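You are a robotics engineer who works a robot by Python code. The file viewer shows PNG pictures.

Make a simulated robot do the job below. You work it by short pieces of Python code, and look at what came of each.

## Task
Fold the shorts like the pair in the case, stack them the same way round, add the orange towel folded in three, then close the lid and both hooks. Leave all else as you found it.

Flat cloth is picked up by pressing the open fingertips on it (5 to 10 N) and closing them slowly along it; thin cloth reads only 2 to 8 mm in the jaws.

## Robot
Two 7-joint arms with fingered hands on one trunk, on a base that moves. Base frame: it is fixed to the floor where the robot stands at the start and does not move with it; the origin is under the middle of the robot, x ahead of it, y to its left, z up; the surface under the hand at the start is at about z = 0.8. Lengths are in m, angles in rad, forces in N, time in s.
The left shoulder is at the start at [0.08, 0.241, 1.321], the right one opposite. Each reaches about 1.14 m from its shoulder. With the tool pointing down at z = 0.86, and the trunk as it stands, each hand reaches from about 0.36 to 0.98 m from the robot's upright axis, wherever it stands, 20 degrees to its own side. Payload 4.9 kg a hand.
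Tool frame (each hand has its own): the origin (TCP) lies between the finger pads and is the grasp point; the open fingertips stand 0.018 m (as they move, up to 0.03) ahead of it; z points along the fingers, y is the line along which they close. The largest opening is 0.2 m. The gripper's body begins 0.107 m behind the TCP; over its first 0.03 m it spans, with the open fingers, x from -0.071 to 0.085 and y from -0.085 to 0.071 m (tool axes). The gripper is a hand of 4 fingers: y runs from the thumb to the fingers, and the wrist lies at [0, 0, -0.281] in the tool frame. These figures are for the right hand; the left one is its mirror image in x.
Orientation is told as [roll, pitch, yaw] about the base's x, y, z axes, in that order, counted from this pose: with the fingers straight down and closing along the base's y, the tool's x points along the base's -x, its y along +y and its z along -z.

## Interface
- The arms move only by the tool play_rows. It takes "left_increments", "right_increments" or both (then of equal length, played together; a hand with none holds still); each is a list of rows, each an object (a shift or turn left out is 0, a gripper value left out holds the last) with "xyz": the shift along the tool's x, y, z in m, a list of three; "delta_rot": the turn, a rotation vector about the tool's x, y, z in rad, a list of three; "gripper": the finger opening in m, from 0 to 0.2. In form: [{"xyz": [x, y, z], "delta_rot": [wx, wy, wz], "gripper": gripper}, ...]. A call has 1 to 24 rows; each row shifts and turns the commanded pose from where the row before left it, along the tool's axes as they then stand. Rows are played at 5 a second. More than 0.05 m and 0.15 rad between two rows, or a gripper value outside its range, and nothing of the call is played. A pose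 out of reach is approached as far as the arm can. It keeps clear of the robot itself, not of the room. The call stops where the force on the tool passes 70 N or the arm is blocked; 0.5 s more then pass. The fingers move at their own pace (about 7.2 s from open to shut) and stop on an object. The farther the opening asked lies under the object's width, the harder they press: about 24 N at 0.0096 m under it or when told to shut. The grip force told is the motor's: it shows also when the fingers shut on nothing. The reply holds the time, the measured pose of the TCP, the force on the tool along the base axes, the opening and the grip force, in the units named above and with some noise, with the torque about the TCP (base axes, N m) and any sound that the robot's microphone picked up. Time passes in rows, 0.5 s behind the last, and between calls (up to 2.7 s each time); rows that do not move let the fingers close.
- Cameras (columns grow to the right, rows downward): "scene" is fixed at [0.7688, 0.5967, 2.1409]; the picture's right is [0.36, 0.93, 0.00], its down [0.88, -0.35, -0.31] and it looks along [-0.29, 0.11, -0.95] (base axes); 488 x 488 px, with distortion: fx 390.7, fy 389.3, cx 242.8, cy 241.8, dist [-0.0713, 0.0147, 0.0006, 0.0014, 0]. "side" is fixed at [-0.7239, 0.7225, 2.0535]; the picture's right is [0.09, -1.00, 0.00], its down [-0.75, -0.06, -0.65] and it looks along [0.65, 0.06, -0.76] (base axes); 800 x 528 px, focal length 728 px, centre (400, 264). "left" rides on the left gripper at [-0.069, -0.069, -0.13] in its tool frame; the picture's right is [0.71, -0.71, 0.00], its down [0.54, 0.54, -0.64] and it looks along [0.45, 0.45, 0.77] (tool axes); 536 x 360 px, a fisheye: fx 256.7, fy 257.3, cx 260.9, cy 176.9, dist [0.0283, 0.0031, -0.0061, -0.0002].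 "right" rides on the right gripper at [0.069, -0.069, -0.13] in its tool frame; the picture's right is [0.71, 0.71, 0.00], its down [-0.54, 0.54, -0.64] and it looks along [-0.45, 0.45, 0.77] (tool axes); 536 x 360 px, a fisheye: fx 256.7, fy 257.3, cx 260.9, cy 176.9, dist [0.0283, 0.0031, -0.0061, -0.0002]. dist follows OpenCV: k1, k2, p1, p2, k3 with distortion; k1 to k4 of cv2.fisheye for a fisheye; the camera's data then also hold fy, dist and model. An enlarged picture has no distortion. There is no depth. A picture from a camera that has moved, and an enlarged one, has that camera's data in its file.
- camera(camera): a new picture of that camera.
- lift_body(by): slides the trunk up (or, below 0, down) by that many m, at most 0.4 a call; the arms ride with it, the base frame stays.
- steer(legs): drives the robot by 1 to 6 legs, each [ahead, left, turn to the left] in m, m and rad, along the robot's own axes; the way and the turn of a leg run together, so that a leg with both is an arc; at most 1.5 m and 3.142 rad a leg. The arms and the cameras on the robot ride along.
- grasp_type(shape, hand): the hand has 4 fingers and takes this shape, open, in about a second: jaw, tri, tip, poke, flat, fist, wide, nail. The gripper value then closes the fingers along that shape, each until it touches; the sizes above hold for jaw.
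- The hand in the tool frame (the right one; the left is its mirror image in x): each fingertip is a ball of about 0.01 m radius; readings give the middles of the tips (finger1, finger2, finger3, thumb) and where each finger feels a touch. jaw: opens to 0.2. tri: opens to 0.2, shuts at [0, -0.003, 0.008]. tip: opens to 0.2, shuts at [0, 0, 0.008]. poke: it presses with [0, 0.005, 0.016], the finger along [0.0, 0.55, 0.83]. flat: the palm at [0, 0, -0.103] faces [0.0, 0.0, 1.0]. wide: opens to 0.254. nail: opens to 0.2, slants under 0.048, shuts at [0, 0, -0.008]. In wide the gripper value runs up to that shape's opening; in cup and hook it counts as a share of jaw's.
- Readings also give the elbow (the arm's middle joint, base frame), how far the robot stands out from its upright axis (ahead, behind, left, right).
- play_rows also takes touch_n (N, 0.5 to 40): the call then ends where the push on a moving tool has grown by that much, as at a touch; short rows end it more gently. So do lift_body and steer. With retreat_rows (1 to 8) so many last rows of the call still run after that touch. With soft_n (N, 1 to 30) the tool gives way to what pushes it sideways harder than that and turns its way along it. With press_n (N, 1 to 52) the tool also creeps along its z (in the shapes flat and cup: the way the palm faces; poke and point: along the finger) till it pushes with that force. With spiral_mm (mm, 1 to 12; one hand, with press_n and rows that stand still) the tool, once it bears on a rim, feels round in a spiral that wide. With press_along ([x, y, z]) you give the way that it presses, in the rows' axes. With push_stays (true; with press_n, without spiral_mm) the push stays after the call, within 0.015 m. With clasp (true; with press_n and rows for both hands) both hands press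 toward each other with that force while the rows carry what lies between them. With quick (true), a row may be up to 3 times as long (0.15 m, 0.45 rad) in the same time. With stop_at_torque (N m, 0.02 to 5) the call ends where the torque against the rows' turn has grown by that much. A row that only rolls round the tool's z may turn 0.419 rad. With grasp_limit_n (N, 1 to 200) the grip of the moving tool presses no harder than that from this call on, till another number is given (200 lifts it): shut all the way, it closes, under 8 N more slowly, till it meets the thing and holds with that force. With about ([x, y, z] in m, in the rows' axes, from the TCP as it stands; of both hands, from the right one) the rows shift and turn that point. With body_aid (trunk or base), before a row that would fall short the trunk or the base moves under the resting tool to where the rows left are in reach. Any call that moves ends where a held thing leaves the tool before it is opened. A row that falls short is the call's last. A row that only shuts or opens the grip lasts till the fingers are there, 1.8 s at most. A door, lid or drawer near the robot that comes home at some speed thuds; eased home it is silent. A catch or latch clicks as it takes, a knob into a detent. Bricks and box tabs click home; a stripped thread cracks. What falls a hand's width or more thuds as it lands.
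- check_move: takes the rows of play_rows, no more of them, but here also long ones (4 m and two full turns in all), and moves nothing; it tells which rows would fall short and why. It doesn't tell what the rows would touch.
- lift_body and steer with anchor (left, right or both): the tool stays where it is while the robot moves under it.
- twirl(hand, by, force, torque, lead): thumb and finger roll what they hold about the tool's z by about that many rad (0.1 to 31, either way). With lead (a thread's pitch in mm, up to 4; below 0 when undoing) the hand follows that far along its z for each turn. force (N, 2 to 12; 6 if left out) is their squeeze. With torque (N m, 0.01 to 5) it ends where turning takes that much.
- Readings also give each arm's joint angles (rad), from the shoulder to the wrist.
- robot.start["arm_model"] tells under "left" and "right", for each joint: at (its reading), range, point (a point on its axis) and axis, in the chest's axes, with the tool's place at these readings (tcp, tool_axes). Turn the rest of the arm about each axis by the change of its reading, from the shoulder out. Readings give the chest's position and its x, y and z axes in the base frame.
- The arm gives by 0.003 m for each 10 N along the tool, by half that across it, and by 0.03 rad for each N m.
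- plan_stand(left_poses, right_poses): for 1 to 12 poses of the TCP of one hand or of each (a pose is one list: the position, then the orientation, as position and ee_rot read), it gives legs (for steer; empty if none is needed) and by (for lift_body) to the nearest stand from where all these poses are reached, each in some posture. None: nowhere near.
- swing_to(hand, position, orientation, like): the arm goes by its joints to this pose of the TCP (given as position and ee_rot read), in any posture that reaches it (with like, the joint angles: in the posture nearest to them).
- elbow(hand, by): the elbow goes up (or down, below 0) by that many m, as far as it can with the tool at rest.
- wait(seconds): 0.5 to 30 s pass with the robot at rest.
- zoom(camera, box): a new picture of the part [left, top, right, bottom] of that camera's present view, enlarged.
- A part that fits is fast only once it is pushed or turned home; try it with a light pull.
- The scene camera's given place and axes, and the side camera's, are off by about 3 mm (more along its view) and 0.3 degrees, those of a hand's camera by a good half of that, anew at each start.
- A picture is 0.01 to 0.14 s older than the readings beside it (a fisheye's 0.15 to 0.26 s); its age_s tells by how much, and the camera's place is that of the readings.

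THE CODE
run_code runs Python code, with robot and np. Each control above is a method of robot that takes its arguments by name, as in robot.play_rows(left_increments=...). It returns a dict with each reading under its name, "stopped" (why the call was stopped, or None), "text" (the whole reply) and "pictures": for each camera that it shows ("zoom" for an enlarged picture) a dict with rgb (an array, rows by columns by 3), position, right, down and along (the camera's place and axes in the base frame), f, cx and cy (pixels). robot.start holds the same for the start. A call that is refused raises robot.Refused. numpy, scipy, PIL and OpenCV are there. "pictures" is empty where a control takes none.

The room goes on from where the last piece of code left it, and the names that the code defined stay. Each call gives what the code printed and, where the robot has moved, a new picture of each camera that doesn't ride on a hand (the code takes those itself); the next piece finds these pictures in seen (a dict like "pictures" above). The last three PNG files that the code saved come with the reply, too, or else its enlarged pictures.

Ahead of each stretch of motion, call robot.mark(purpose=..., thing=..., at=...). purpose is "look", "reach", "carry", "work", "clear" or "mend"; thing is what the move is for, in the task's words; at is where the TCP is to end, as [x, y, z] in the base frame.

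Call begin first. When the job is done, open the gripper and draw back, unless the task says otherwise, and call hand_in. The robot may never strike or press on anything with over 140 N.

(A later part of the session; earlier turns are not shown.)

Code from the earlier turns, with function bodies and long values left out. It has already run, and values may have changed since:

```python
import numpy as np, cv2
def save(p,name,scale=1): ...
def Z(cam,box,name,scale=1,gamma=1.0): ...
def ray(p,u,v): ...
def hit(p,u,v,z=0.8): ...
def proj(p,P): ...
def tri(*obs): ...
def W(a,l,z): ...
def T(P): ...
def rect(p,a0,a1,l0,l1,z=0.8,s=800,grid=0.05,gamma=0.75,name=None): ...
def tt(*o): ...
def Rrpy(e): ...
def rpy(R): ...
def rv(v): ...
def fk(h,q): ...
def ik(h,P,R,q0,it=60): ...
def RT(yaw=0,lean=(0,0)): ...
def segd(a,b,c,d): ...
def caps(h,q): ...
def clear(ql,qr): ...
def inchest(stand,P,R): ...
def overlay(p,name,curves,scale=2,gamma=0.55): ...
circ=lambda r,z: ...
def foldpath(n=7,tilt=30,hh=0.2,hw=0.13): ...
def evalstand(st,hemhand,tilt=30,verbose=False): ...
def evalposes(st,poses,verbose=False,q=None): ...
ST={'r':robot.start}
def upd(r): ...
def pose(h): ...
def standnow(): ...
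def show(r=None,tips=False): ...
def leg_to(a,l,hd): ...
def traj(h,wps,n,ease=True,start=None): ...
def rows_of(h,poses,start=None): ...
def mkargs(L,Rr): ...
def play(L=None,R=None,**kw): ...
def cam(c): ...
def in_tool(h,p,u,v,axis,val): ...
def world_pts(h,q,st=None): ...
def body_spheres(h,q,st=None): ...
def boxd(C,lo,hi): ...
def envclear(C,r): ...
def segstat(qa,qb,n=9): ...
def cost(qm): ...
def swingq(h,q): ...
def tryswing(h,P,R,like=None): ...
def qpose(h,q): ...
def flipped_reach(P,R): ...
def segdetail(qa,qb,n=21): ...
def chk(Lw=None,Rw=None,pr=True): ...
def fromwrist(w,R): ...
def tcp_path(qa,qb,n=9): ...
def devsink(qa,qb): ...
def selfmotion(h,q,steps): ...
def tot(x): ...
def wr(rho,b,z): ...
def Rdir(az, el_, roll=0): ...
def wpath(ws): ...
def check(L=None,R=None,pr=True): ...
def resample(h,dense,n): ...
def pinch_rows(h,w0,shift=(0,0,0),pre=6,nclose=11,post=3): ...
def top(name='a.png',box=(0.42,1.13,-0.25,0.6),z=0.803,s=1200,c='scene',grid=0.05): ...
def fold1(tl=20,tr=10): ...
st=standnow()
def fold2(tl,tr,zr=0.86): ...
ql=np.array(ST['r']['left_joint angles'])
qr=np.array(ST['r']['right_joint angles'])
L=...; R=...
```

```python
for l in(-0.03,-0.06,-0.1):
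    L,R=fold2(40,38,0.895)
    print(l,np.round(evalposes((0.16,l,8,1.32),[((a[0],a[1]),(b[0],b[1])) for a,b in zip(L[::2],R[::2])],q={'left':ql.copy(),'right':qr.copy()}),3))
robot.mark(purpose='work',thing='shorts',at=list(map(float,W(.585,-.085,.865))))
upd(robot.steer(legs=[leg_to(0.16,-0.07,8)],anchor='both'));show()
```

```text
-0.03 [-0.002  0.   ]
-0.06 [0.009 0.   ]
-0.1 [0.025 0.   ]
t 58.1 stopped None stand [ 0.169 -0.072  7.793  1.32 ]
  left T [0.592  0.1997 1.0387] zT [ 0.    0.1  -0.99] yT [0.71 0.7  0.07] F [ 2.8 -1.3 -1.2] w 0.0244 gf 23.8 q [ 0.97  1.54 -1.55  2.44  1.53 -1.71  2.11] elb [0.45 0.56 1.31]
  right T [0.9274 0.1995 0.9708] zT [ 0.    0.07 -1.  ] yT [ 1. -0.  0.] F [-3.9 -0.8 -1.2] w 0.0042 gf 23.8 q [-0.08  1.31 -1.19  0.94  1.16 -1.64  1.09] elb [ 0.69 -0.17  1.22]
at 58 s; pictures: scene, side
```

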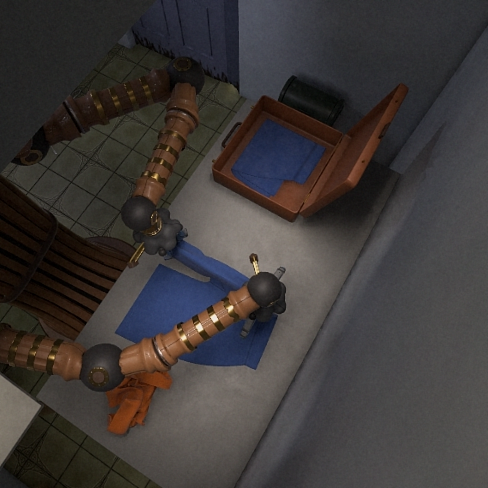

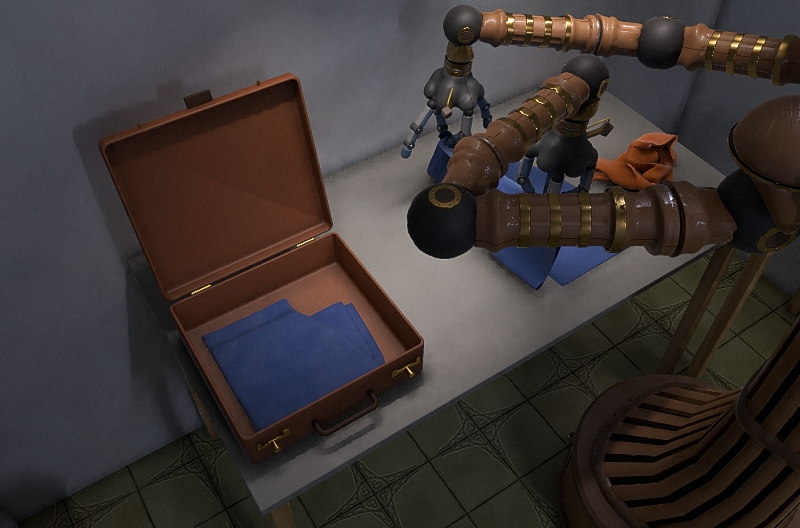

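```python
def fold2(tl,tr):
    Lw=[(0.27,W(.603,.135,1.095),RT(-45,(0,-tl*.45)),0.0),(0.66,W(.597,-.02,1.005),RT(-45,(0,-tl*.85)),0.0),(1,W(.592,-.085,.868),RT(-45,(0,-tl)),0.0)]
    Rw=[(0.27,W(.922,.155,.985),RT(-90,(0,-tr*.45)),0.0),(0.66,W(.922,.075,.942),RT(-90,(0,-tr*.85)),0.0),(1,W(.922,.033,.897),RT(-90,(0,-tr)),0.0)]
    return traj('left',Lw,20),traj('right',Rw,20)
for tl in(40,35,30,25):
    L,R=fold2(tl,38)
    if check(L,R): break
print(tl)
play(L,R);show()
cl=cam('left');cr=cam('right');save(cl,'l.png',2);save(cr,'r.png',2)
top('a.png');
```

```text
check: every row is in reach
40
t 62.8 stopped None stand [ 0.169 -0.072  7.793  1.32 ]
  left T [ 0.5938 -0.086   0.8685] zT [ 0.    0.65 -0.76] yT [0.7  0.54 0.46] F [3.9 2.9 1.5] w 0.0241 gf 23.7 q [-0.28  1.58 -2.12  1.71  1.68 -1.7   2.62] elb [0.65 0.08 1.3 ]
  right T [0.92   0.0307 0.8966] zT [-0.    0.61 -0.79] yT [1. 0. 0.] F [-6.2 -1.6 -2. ] w 0.0042 gf 24.0 q [ 0.55  0.84 -1.1   1.5   1.22 -1.38  0.8 ] elb [ 0.61 -0.4   1.03]
  | left joints allow a turn about the tool's z of: [5.585, -0.349]
  | right joints allow a turn about the tool's z of: [2.269, -3.84]
at 64 s; pictures: scene, side, l.png, r.png, a.png
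```

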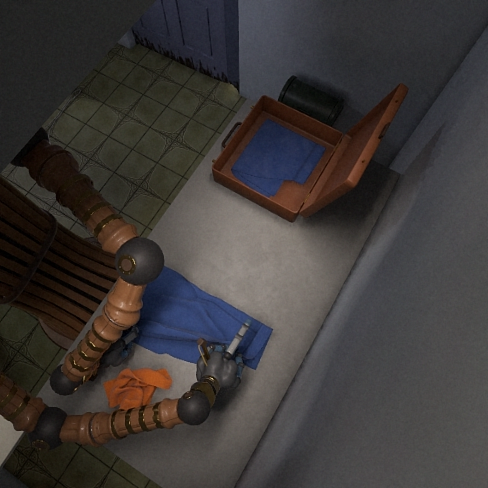

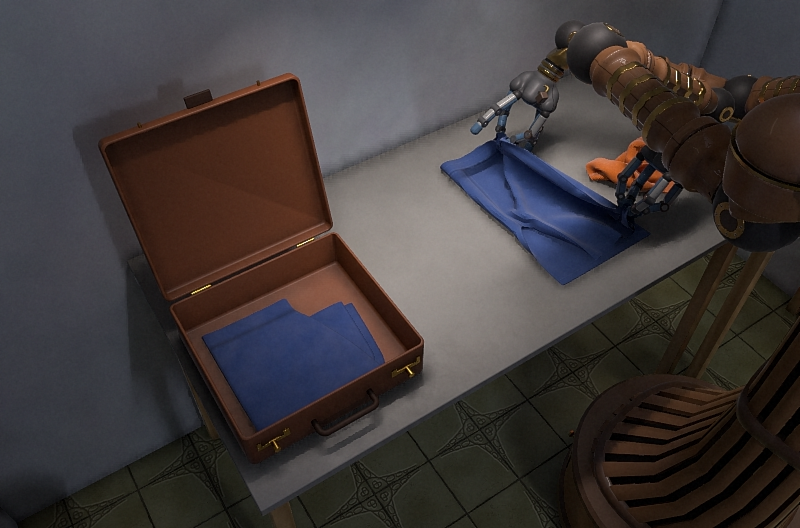

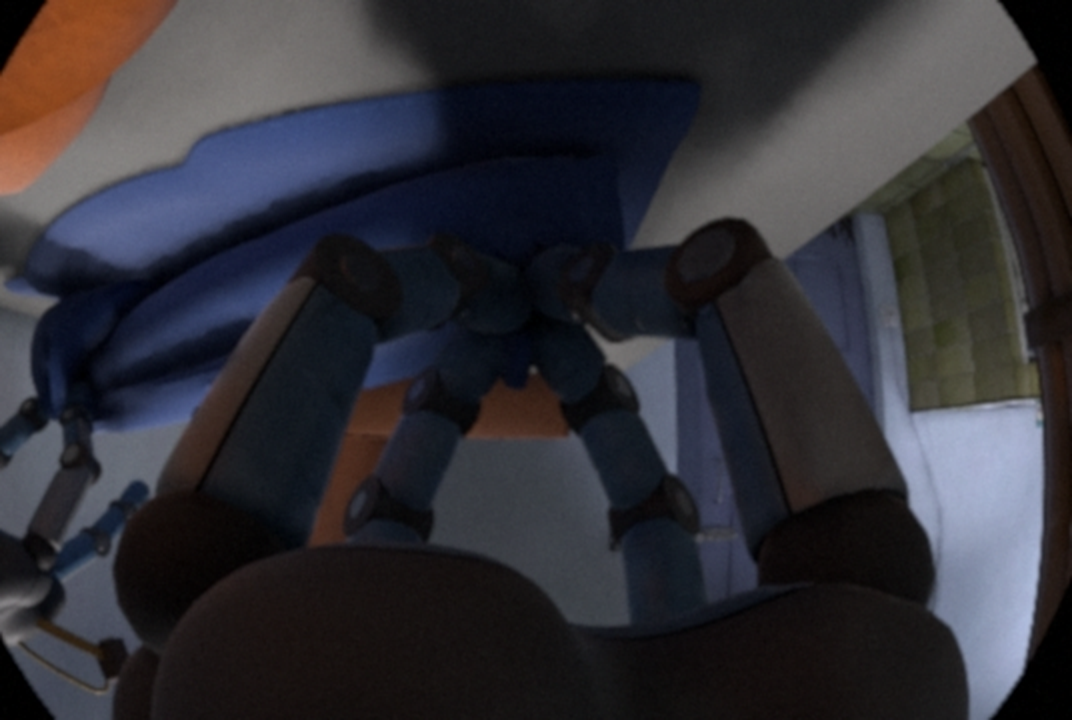

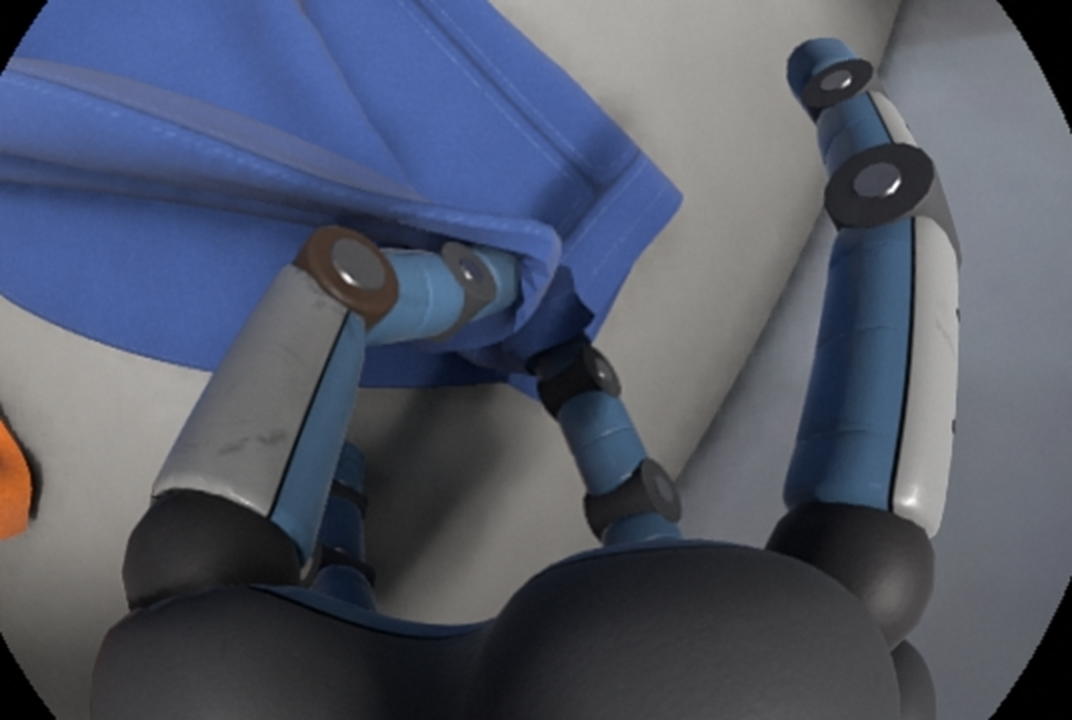

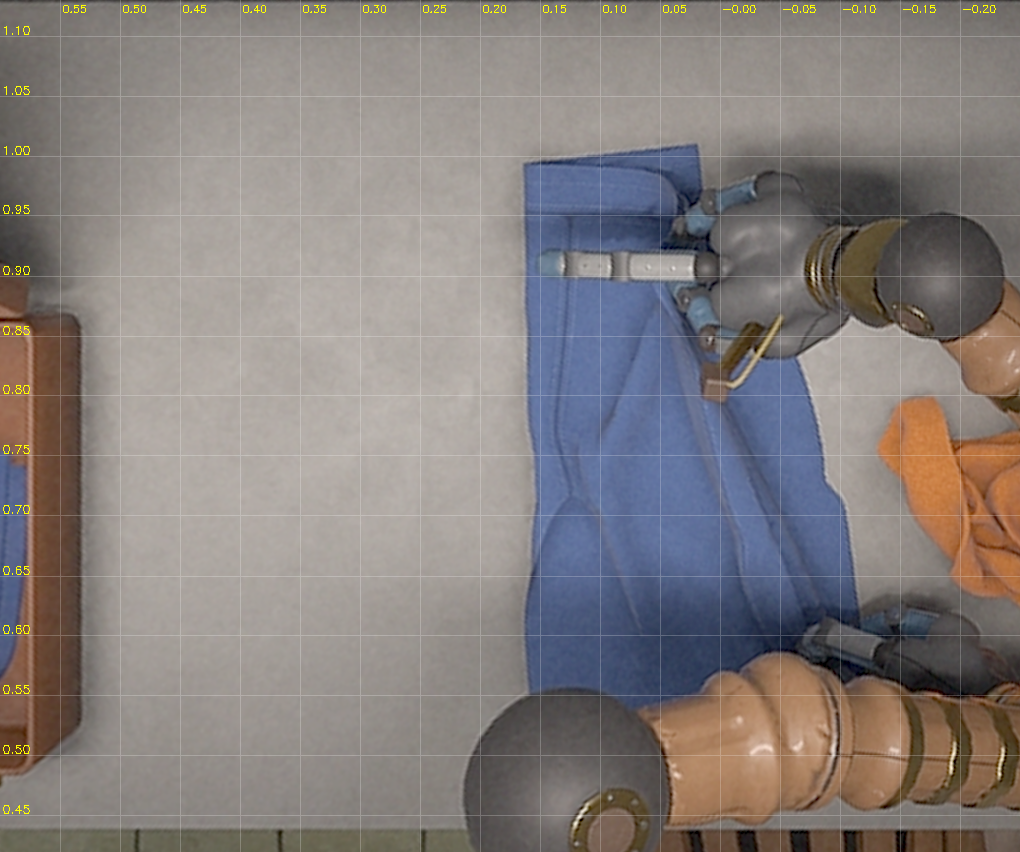

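```python
robot.mark(purpose='mend',thing='shorts',at=list(map(float,W(.60,.2,1.10))))
Lw=[(0.45,W(.603,.08,1.04),RT(-45,(0,-30)),0.0),(0.82,W(.605,.195,1.14),RT(-45,(0,-18)),0.0),(1,W(.603,.21,1.10),RT(-45,(0,-18)),0.0)]
Rw=[(0.45,W(.922,.12,.975),RT(-90,(0,-30)),0.0),(0.82,W(.922,.205,1.028),RT(-90,(0,-25)),0.0),(1,W(.922,.218,.99),RT(-90,(0,-25)),0.0)]
L,R=traj('left',Lw,20),traj('right',Rw,20)
if check(L,R):
    play(L,R);show()
    cl=cam('left');cr=cam('right');save(cl,'l.png',2)
    zz=Z('side',[400,100,660,310],'z.png',1.5,0.6)
    top('a.png');
```

```text
check: every row is in reach
t 68.3 stopped None stand [ 0.169 -0.072  7.793  1.32 ]
  left T [0.603  0.2124 1.0976] zT [-0.01  0.31 -0.95] yT [0.71 0.67 0.21] F [ 0.1 -1.6  0.7] w 0.0241 gf 24.0 q [ 0.85  1.91 -1.61  2.38  1.73 -1.61  2.15] elb [0.48 0.51 1.47]
  right T [0.9236 0.2204 0.9913] zT [ 0.    0.43 -0.9 ] yT [ 1. -0.  0.] F [-3.4  0.4 -1.8] w 0.0042 gf 24.3 q [ 0.08  1.16 -1.07  1.2   1.19 -1.44  1.09] elb [ 0.69 -0.24  1.16]
  | left joints allow a turn about the tool's z of: [5.061, -0.873]
  | right joints allow a turn about the tool's z of: [2.094, -4.014]
at 69 s; pictures: scene, side, l.png, z.png, a.png
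```

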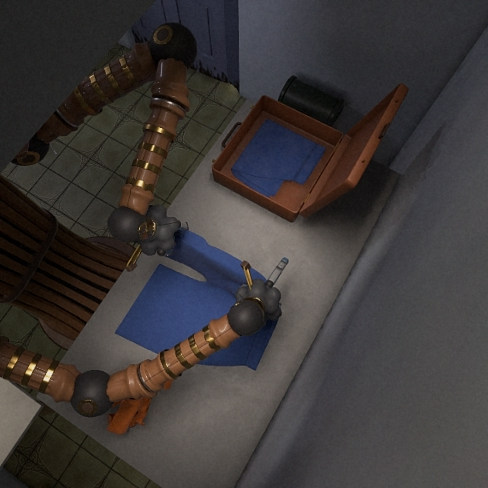

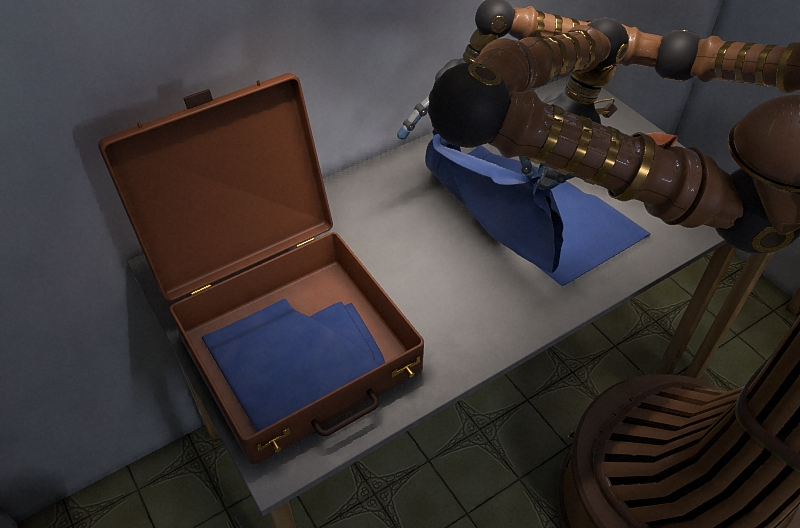

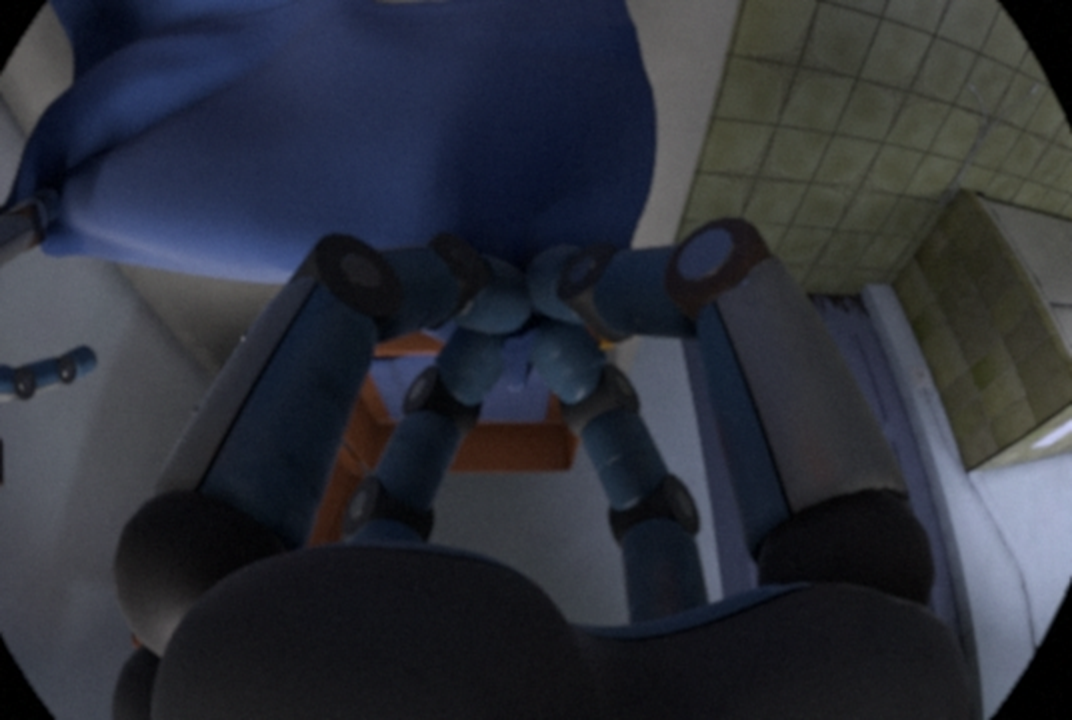

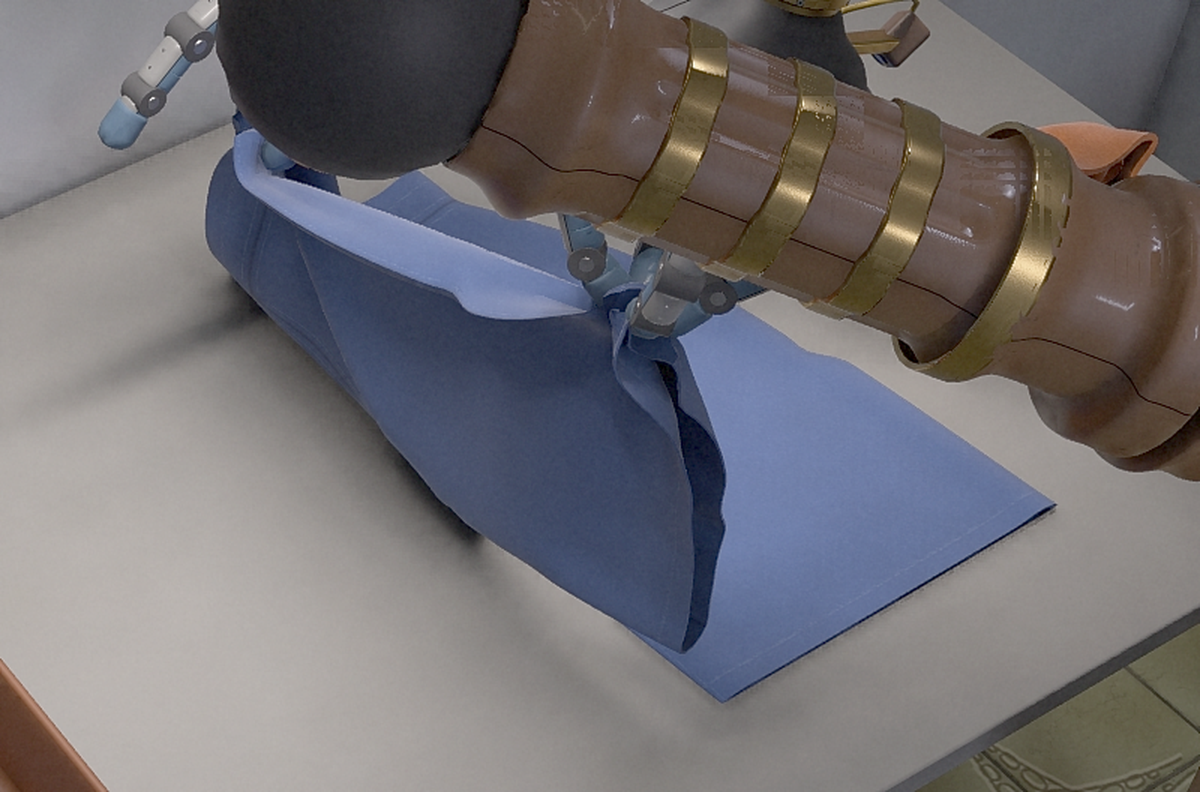

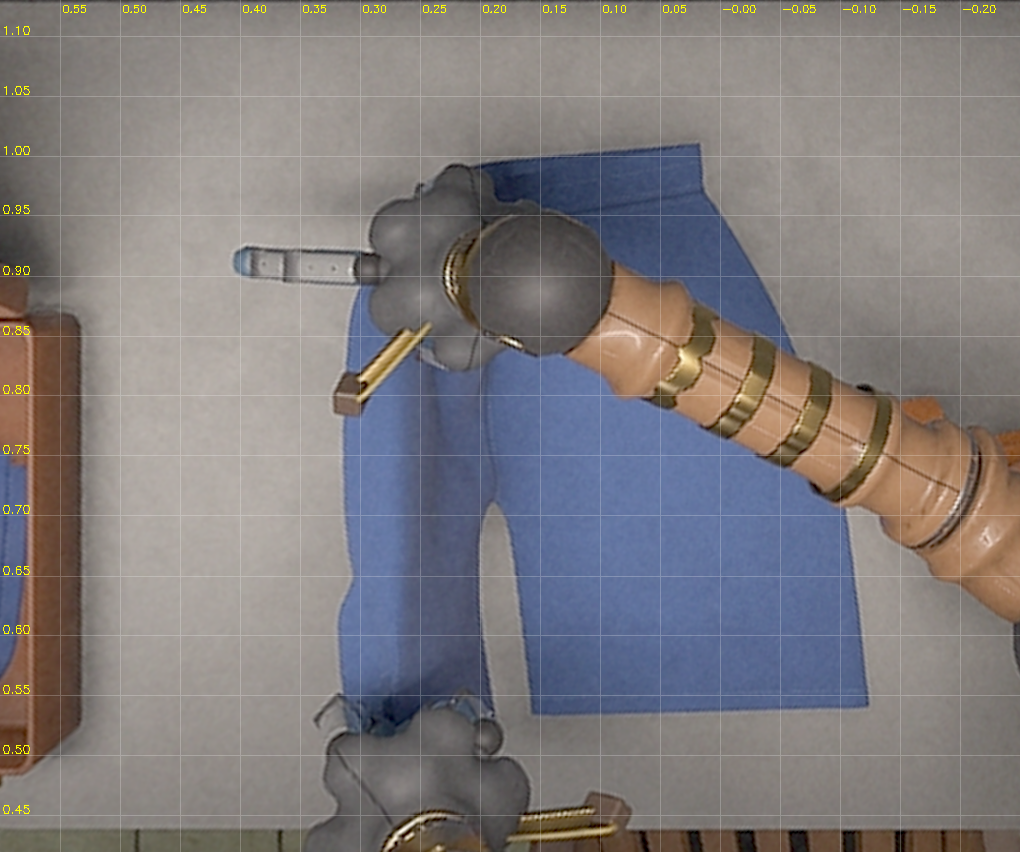

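```python
robot.mark(purpose='work',thing='shorts',at=list(map(float,W(.592,-.058,.868))))
Lw=[(0.5,W(.598,.078,.985),RT(-45,(0,-30)),0.0),(1,W(.592,-.056,.868),RT(-45,(0,-40)),0.0)]
Rw=[(0.5,W(.922,.148,.935),RT(-90,(0,-28)),0.0),(1,W(.922,.072,.88),RT(-90,(0,-30)),0.0)]
L,R=traj('left',Lw,18),traj('right',Rw,18)
if check(L,R):
    play(L,R);show()
    cl=cam('left');cr=cam('right');save(cr,'r.png',2)
    zz=Z('side',[420,110,680,310],'z.png',1.5,0.6)
    top('a.png');
```

```text
check: every row is in reach
t 72.9 stopped None stand [ 0.169 -0.072  7.793  1.323]
  left T [ 0.595  -0.0577  0.8684] zT [ 0.    0.65 -0.76] yT [0.7  0.54 0.46] F [5.3 2.1 0.3] w 0.024 gf 24.1 q [-0.18  1.52 -2.07  1.76  1.59 -1.78  2.62] elb [0.65 0.12 1.28]
  right T [0.9203 0.0687 0.8793] zT [-0.01  0.5  -0.87] yT [ 1.    0.01 -0.  ] F [-7.6 -2.7 -0.2] w 0.0042 gf 24.6 q [ 0.43  0.91 -1.15  1.41  1.16 -1.39  0.89] elb [ 0.64 -0.37  1.06]
  | left joints allow a turn about the tool's z of: [5.585, -0.349]
  | right joints allow a turn about the tool's z of: [2.094, -3.84]
at 73 s; pictures: scene, side, r.png, z.png, a.png
```

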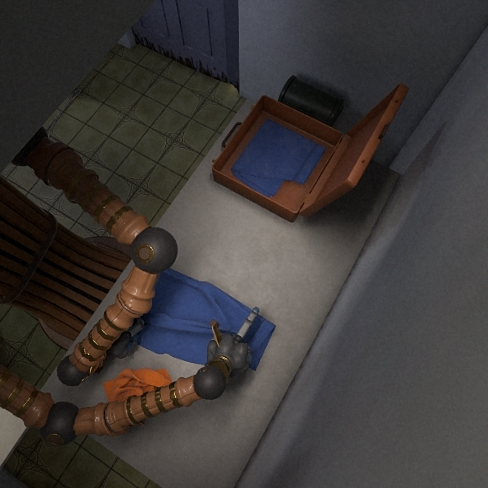

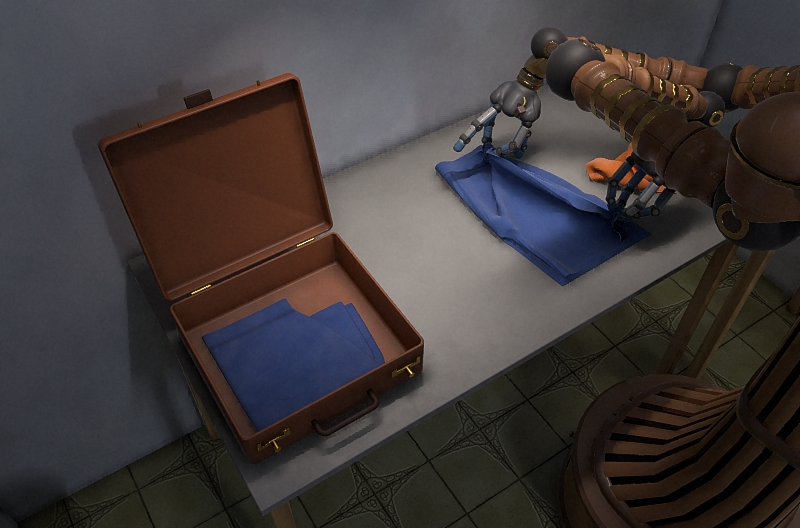

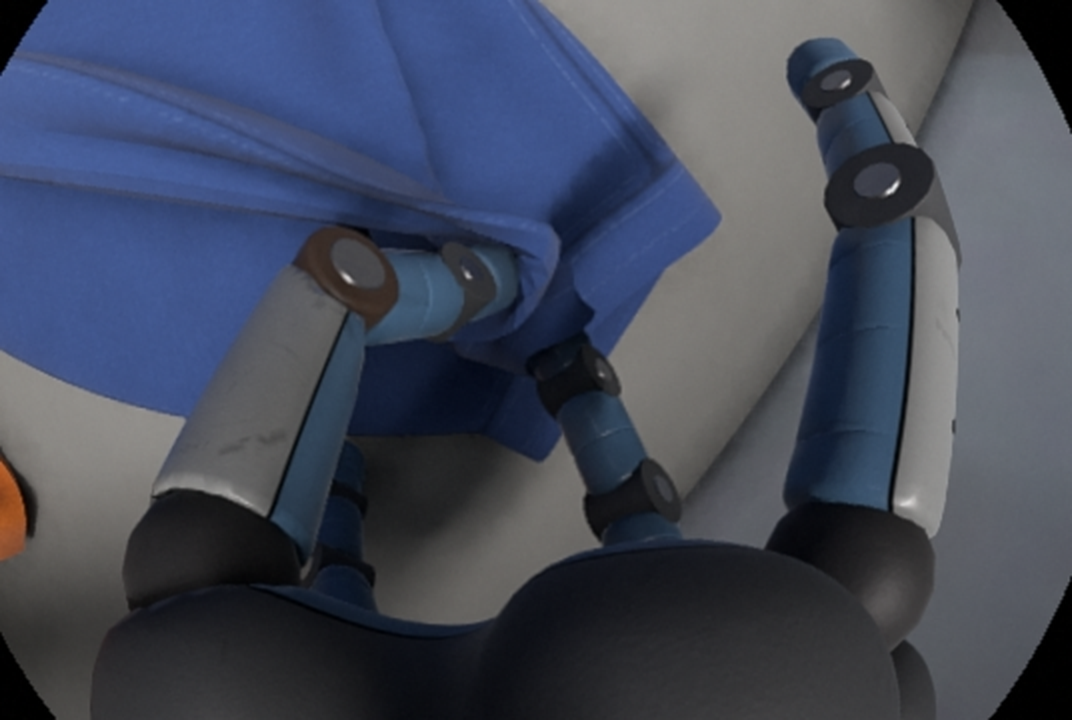

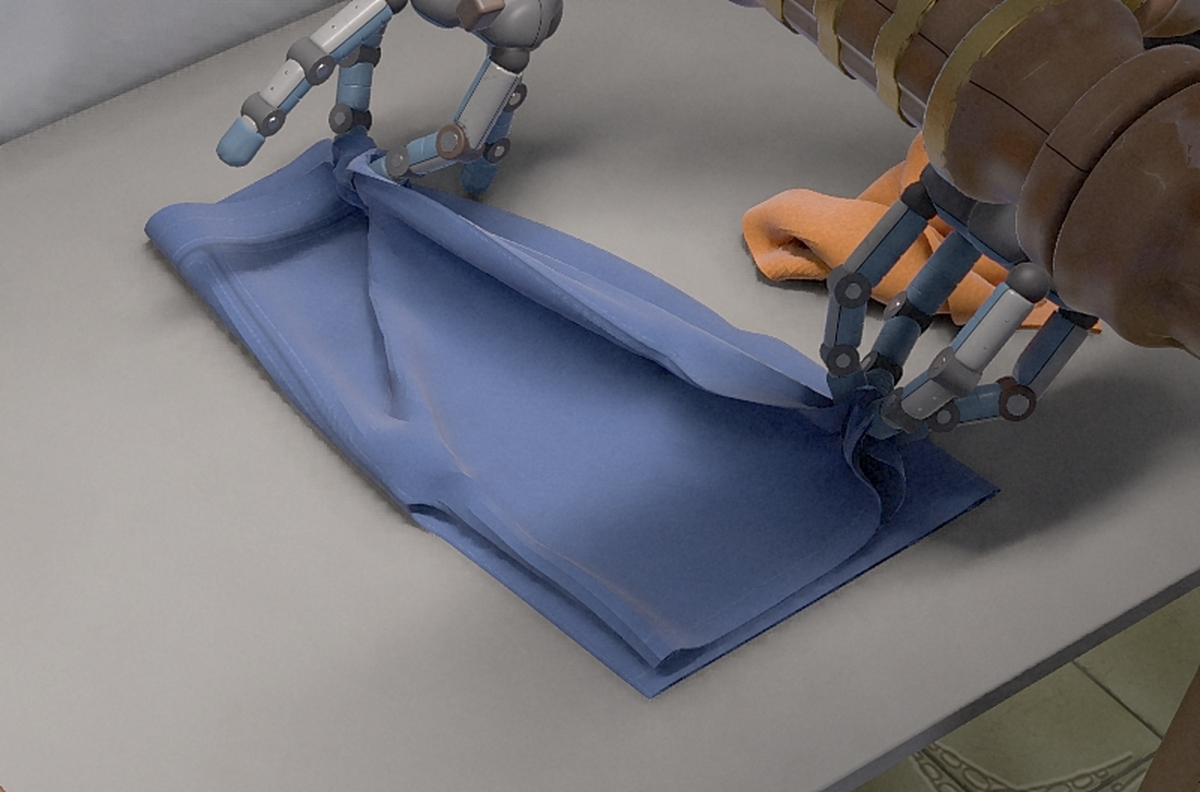

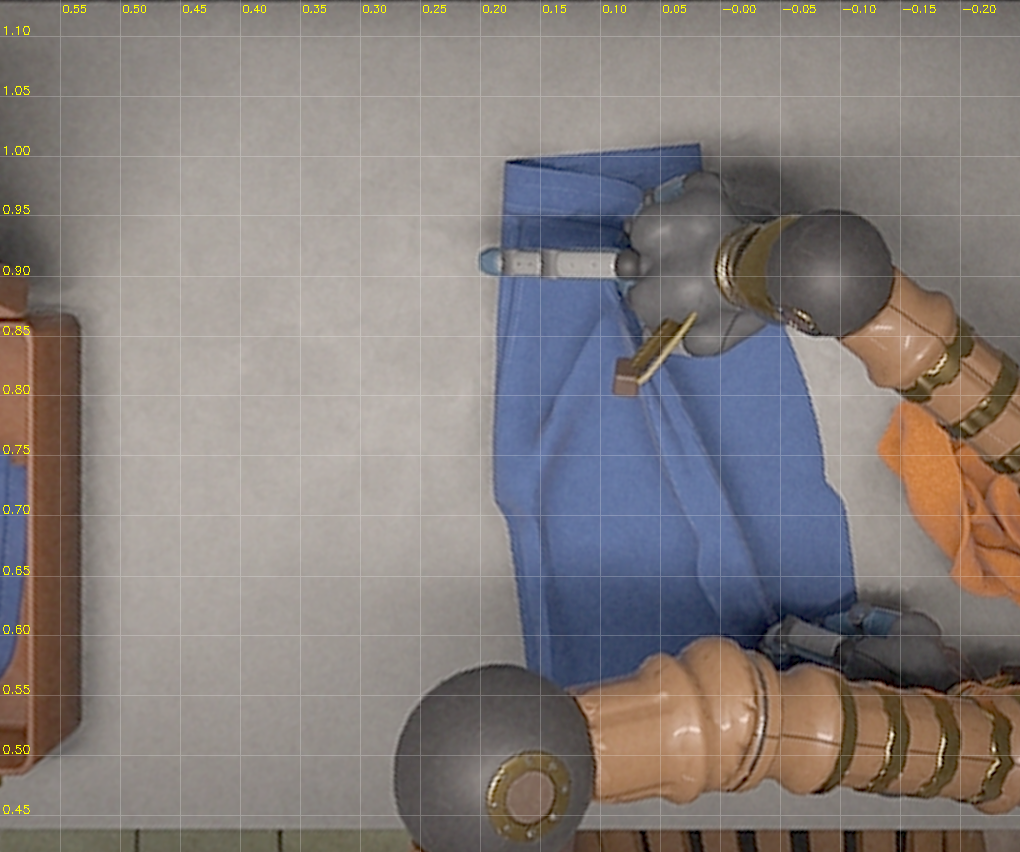

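```python
Pl,Rl=pose('left');Pr,Rr=pose('right')
robot.mark(purpose='clear',thing='shorts',at=list(map(float,W(.6,-.06,.98))))
L=[(Pl+W(0,-0.011*k,-0.002*k),Rl,0.07) for k in range(1,6)]
R=[(Pr+W(0,-0.011*k,-0.0005*k),Rr,0.07) for k in range(1,6)]
L+= [(L[-1][0],Rl,0.07)]*2; R+=[(R[-1][0],Rr,0.07)]*2
L+=traj('left',[(0.45,W(.59,-.115,.92),RT(-45,(0,-28)),0.08),(1,W(.60,-.04,1.0),RT(-45,(0,-5)),0.08)],12,start=L[-1][:2])
R+=traj('right',[(0.45,W(.92,0.0,.93),RT(-90,(0,-22)),0.08),(1,W(.92,-.01,.99),RT(-90,(0,-5)),0.08)],12,start=R[-1][:2])
if check(L,R):
    play(L,R);show()
    cl=cam('left');cr=cam('right');save(cr,'r.png',2)
    zz=Z('side',[420,110,680,310],'z.png',1.5,0.6)
    top('a.png');
```

```text
check: every row is in reach
t 78.1 stopped None stand [ 0.169 -0.072  7.793  1.32 ]
  left T [ 0.5973 -0.0379  0.9997] zT [ 0.    0.08 -1.  ] yT [0.71 0.7  0.06] F [-2.8 -0.1 -0.2] w 0.0798 gf 0.1 q [ 0.34  1.67 -1.73  2.24  1.56 -1.47  2.53] elb [0.62 0.35 1.36]
  right T [ 0.9208 -0.0076  0.9903] zT [ 0.    0.09 -1.  ] yT [ 1.   -0.01  0.  ] F [-2.9 -1.4  1.2] w 0.0801 gf 0.0 q [ 0.39  1.19 -1.2   1.48  1.17 -1.79  1.1 ] elb [ 0.69 -0.37  1.17]
  | left joints allow a turn about the tool's z of: [5.411, -0.349]
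  | right joints allow a turn about the tool's z of: [1.92, -4.014]
at 78 s; pictures: scene, side, r.png, z.png, a.png
```

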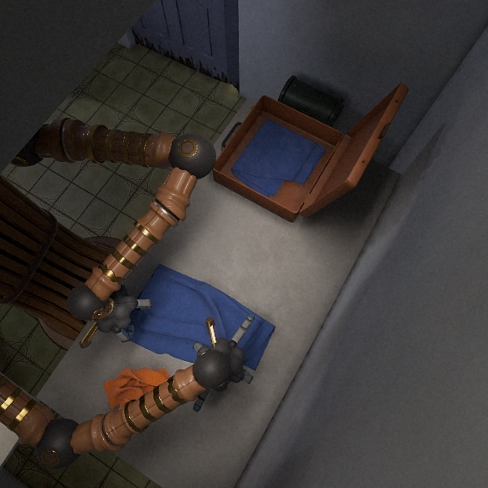

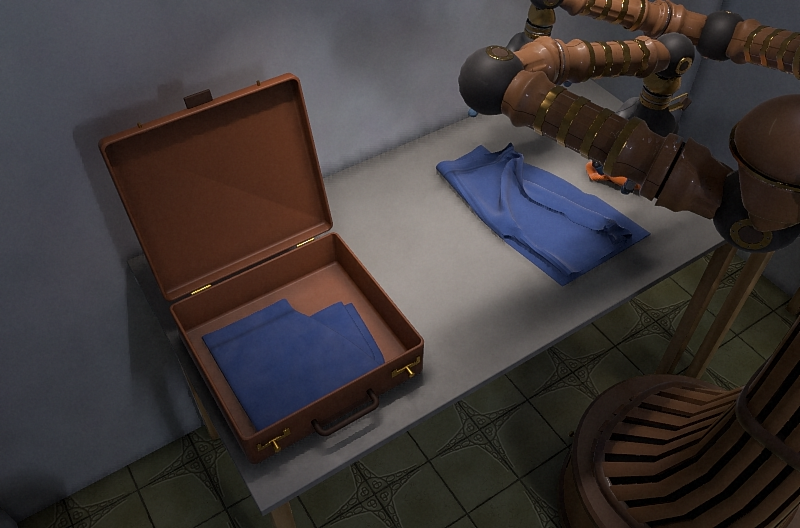

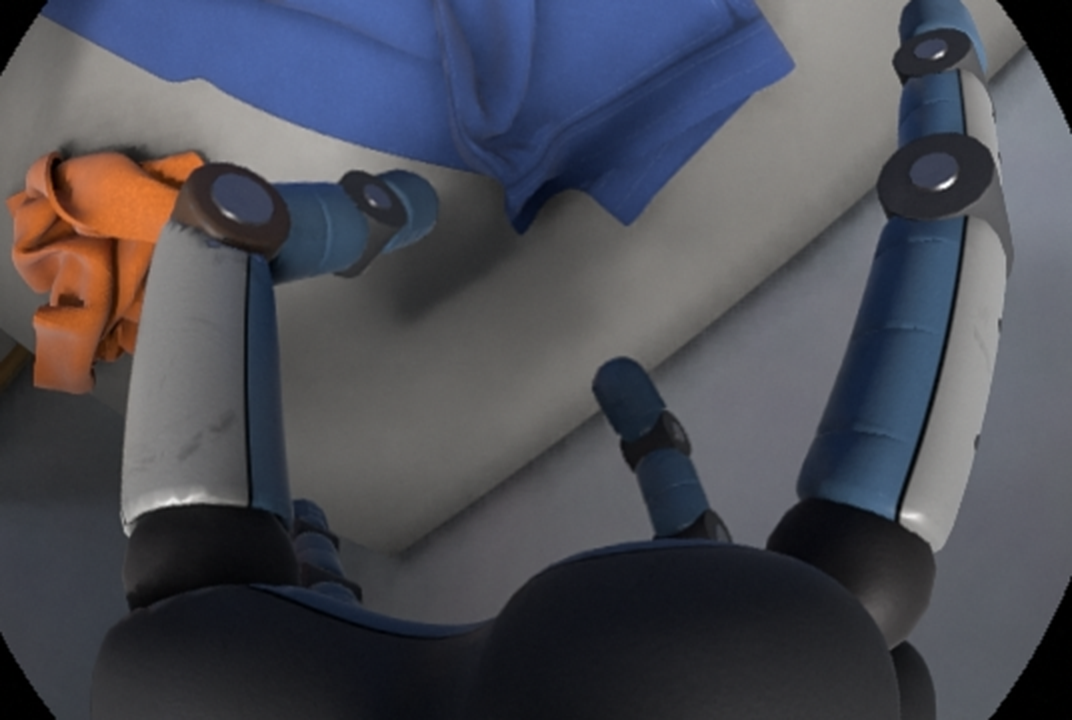

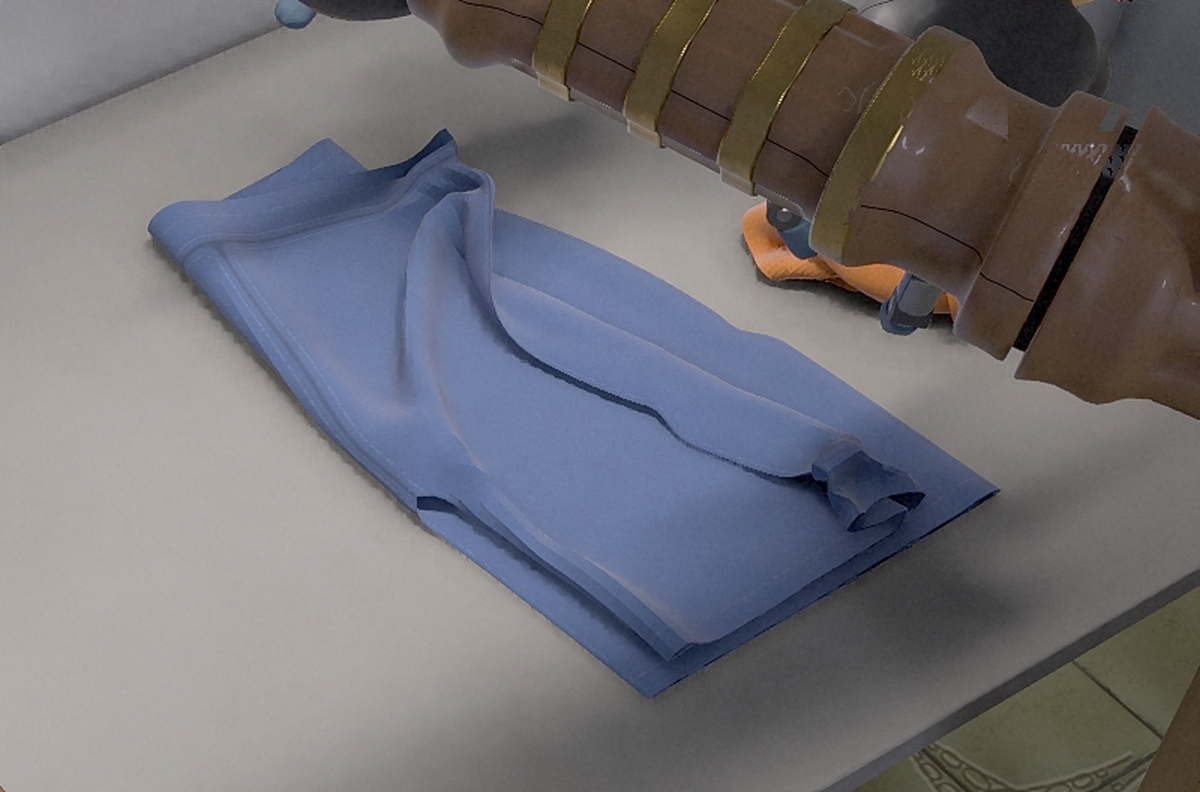

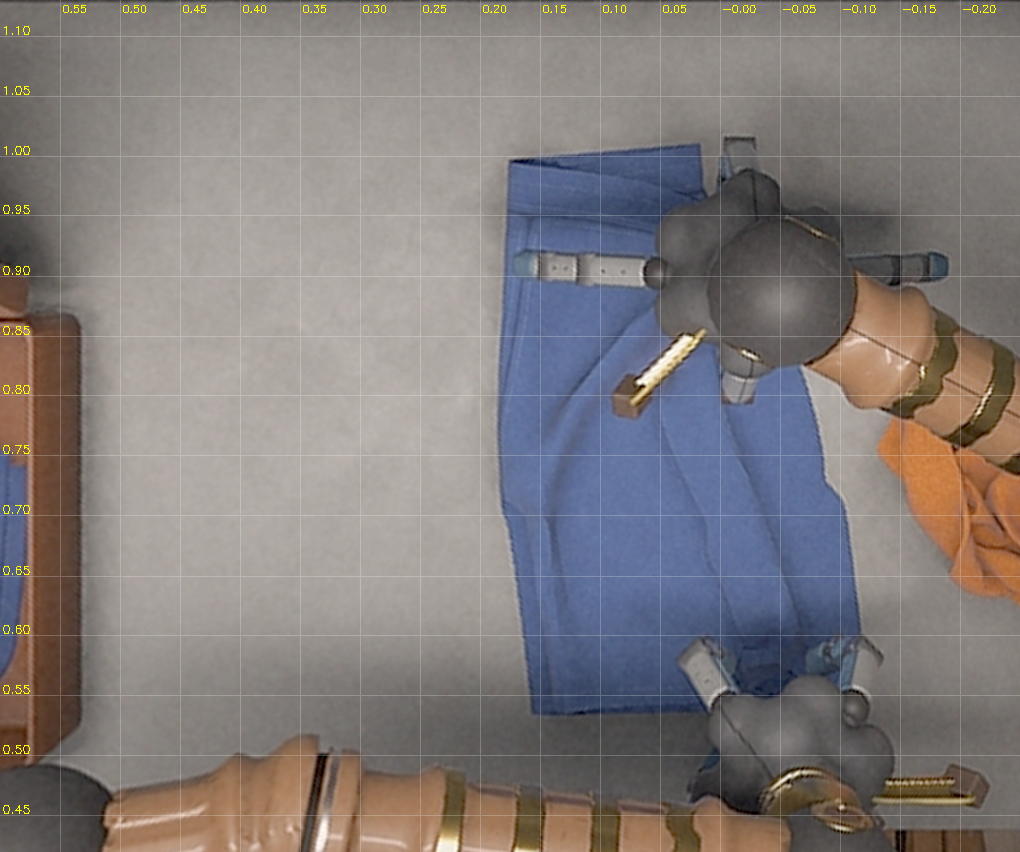

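```python
save(cl,'l.png',2)
zs1=Z('side',[580,200,660,265],'z.png',1.5,0.55)
ps=top('b.png',box=(0.48,1.06,-0.18,0.26),z=0.808,s=1700,c='side',grid=0.02)
```

```text
at 78 s; pictures: l.png, z.png, b.png
```

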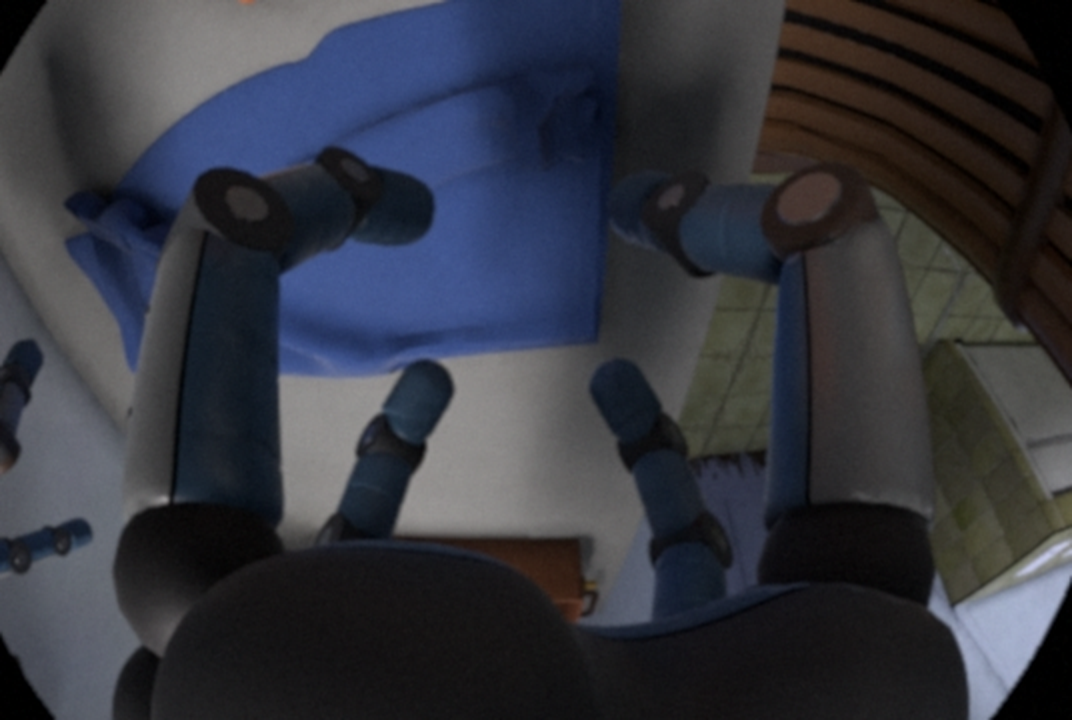

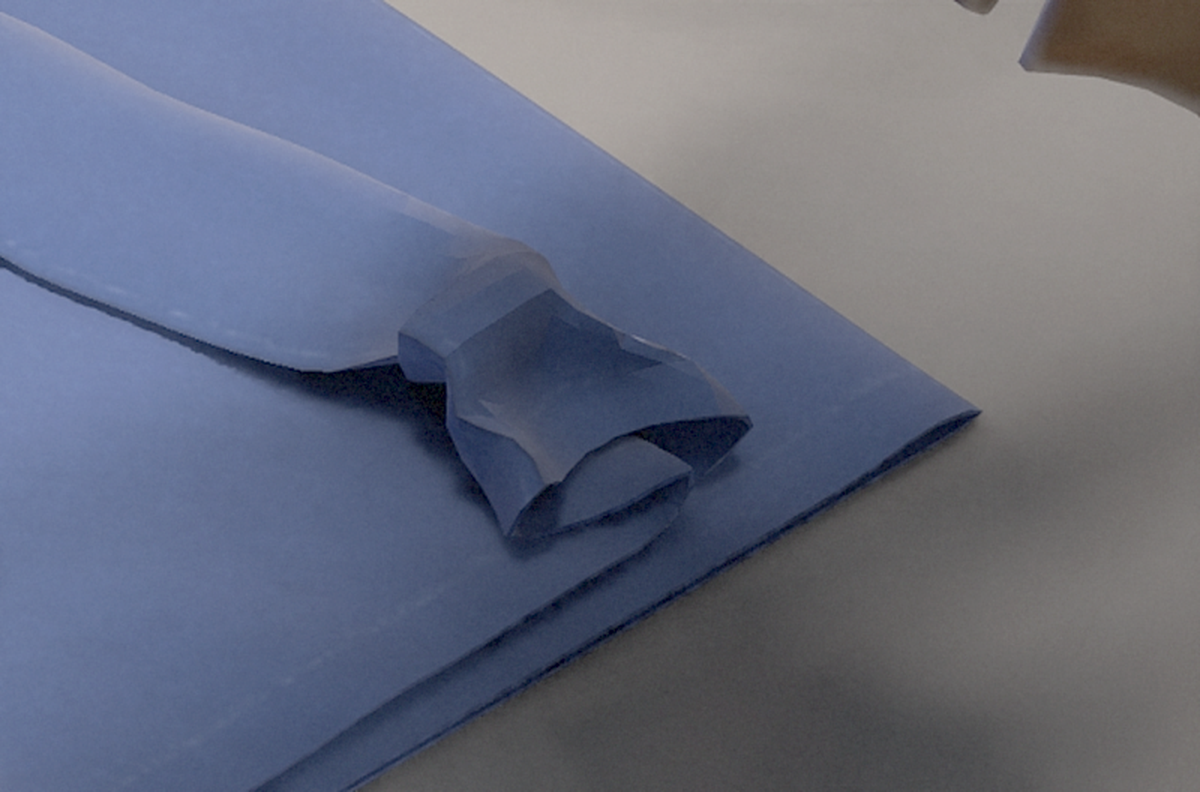

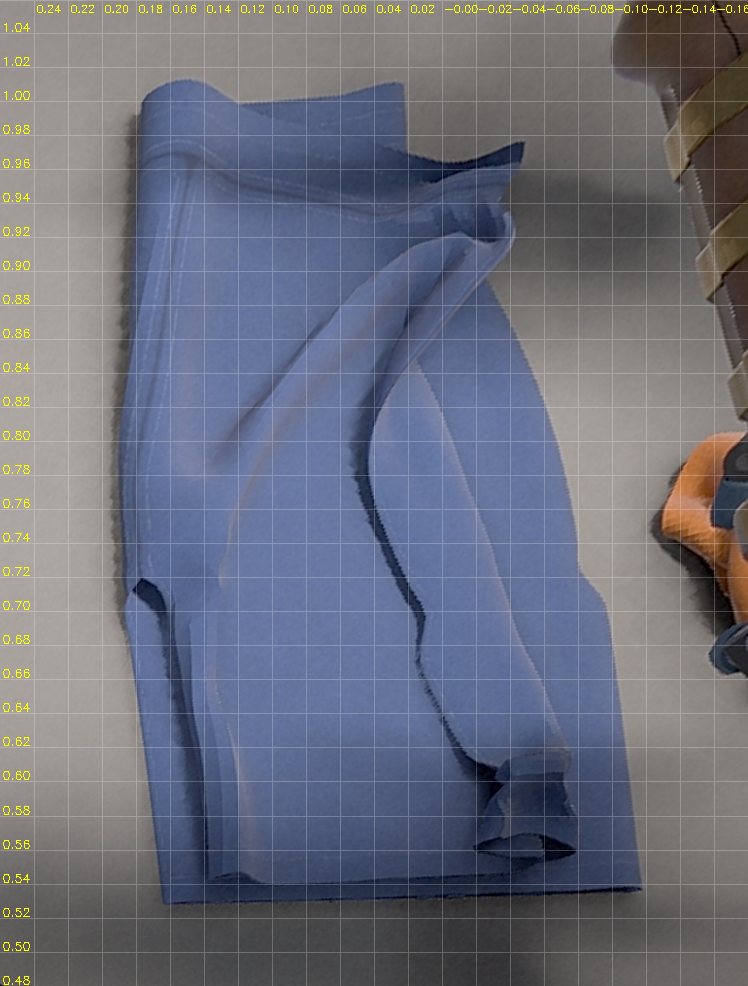

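```python
print('top waist corner',tt((cr,521/2,233/2),(zz,445/1.5,129/1.5)))
print('bottom waist corner',tt((cr,628/2,226/2),(zz,328/1.5,138/1.5)))
print('pleat',tt((cr,492/2,168/2),(zz,488/1.5,176/1.5)))
print('fold waist',tt((cr,794/2,66/2),(zz,150/1.5,226/1.5)))
rect(cr,0.78,1.06,-0.15,0.22,0.81,2400,0.02,0.6,'a.png')
rect(cl,0.48,0.9,-0.15,0.24,0.81,2200,0.02,0.5,'b.png');
```

```text
top waist corner (array([ 0.9513, -0.0251,  0.835 ]), array([0.0002, 0.0002]))
bottom waist corner (array([1.0105, 0.0222, 0.807 ]), array([0.0003, 0.0003]))
pleat (array([ 0.9044, -0.0126,  0.836 ]), array([0.0083, 0.0083]))
fold waist (array([0.9965, 0.1777, 0.8155]), array([0.0009, 0.0009]))
at 78 s; pictures: a.png, b.png
```

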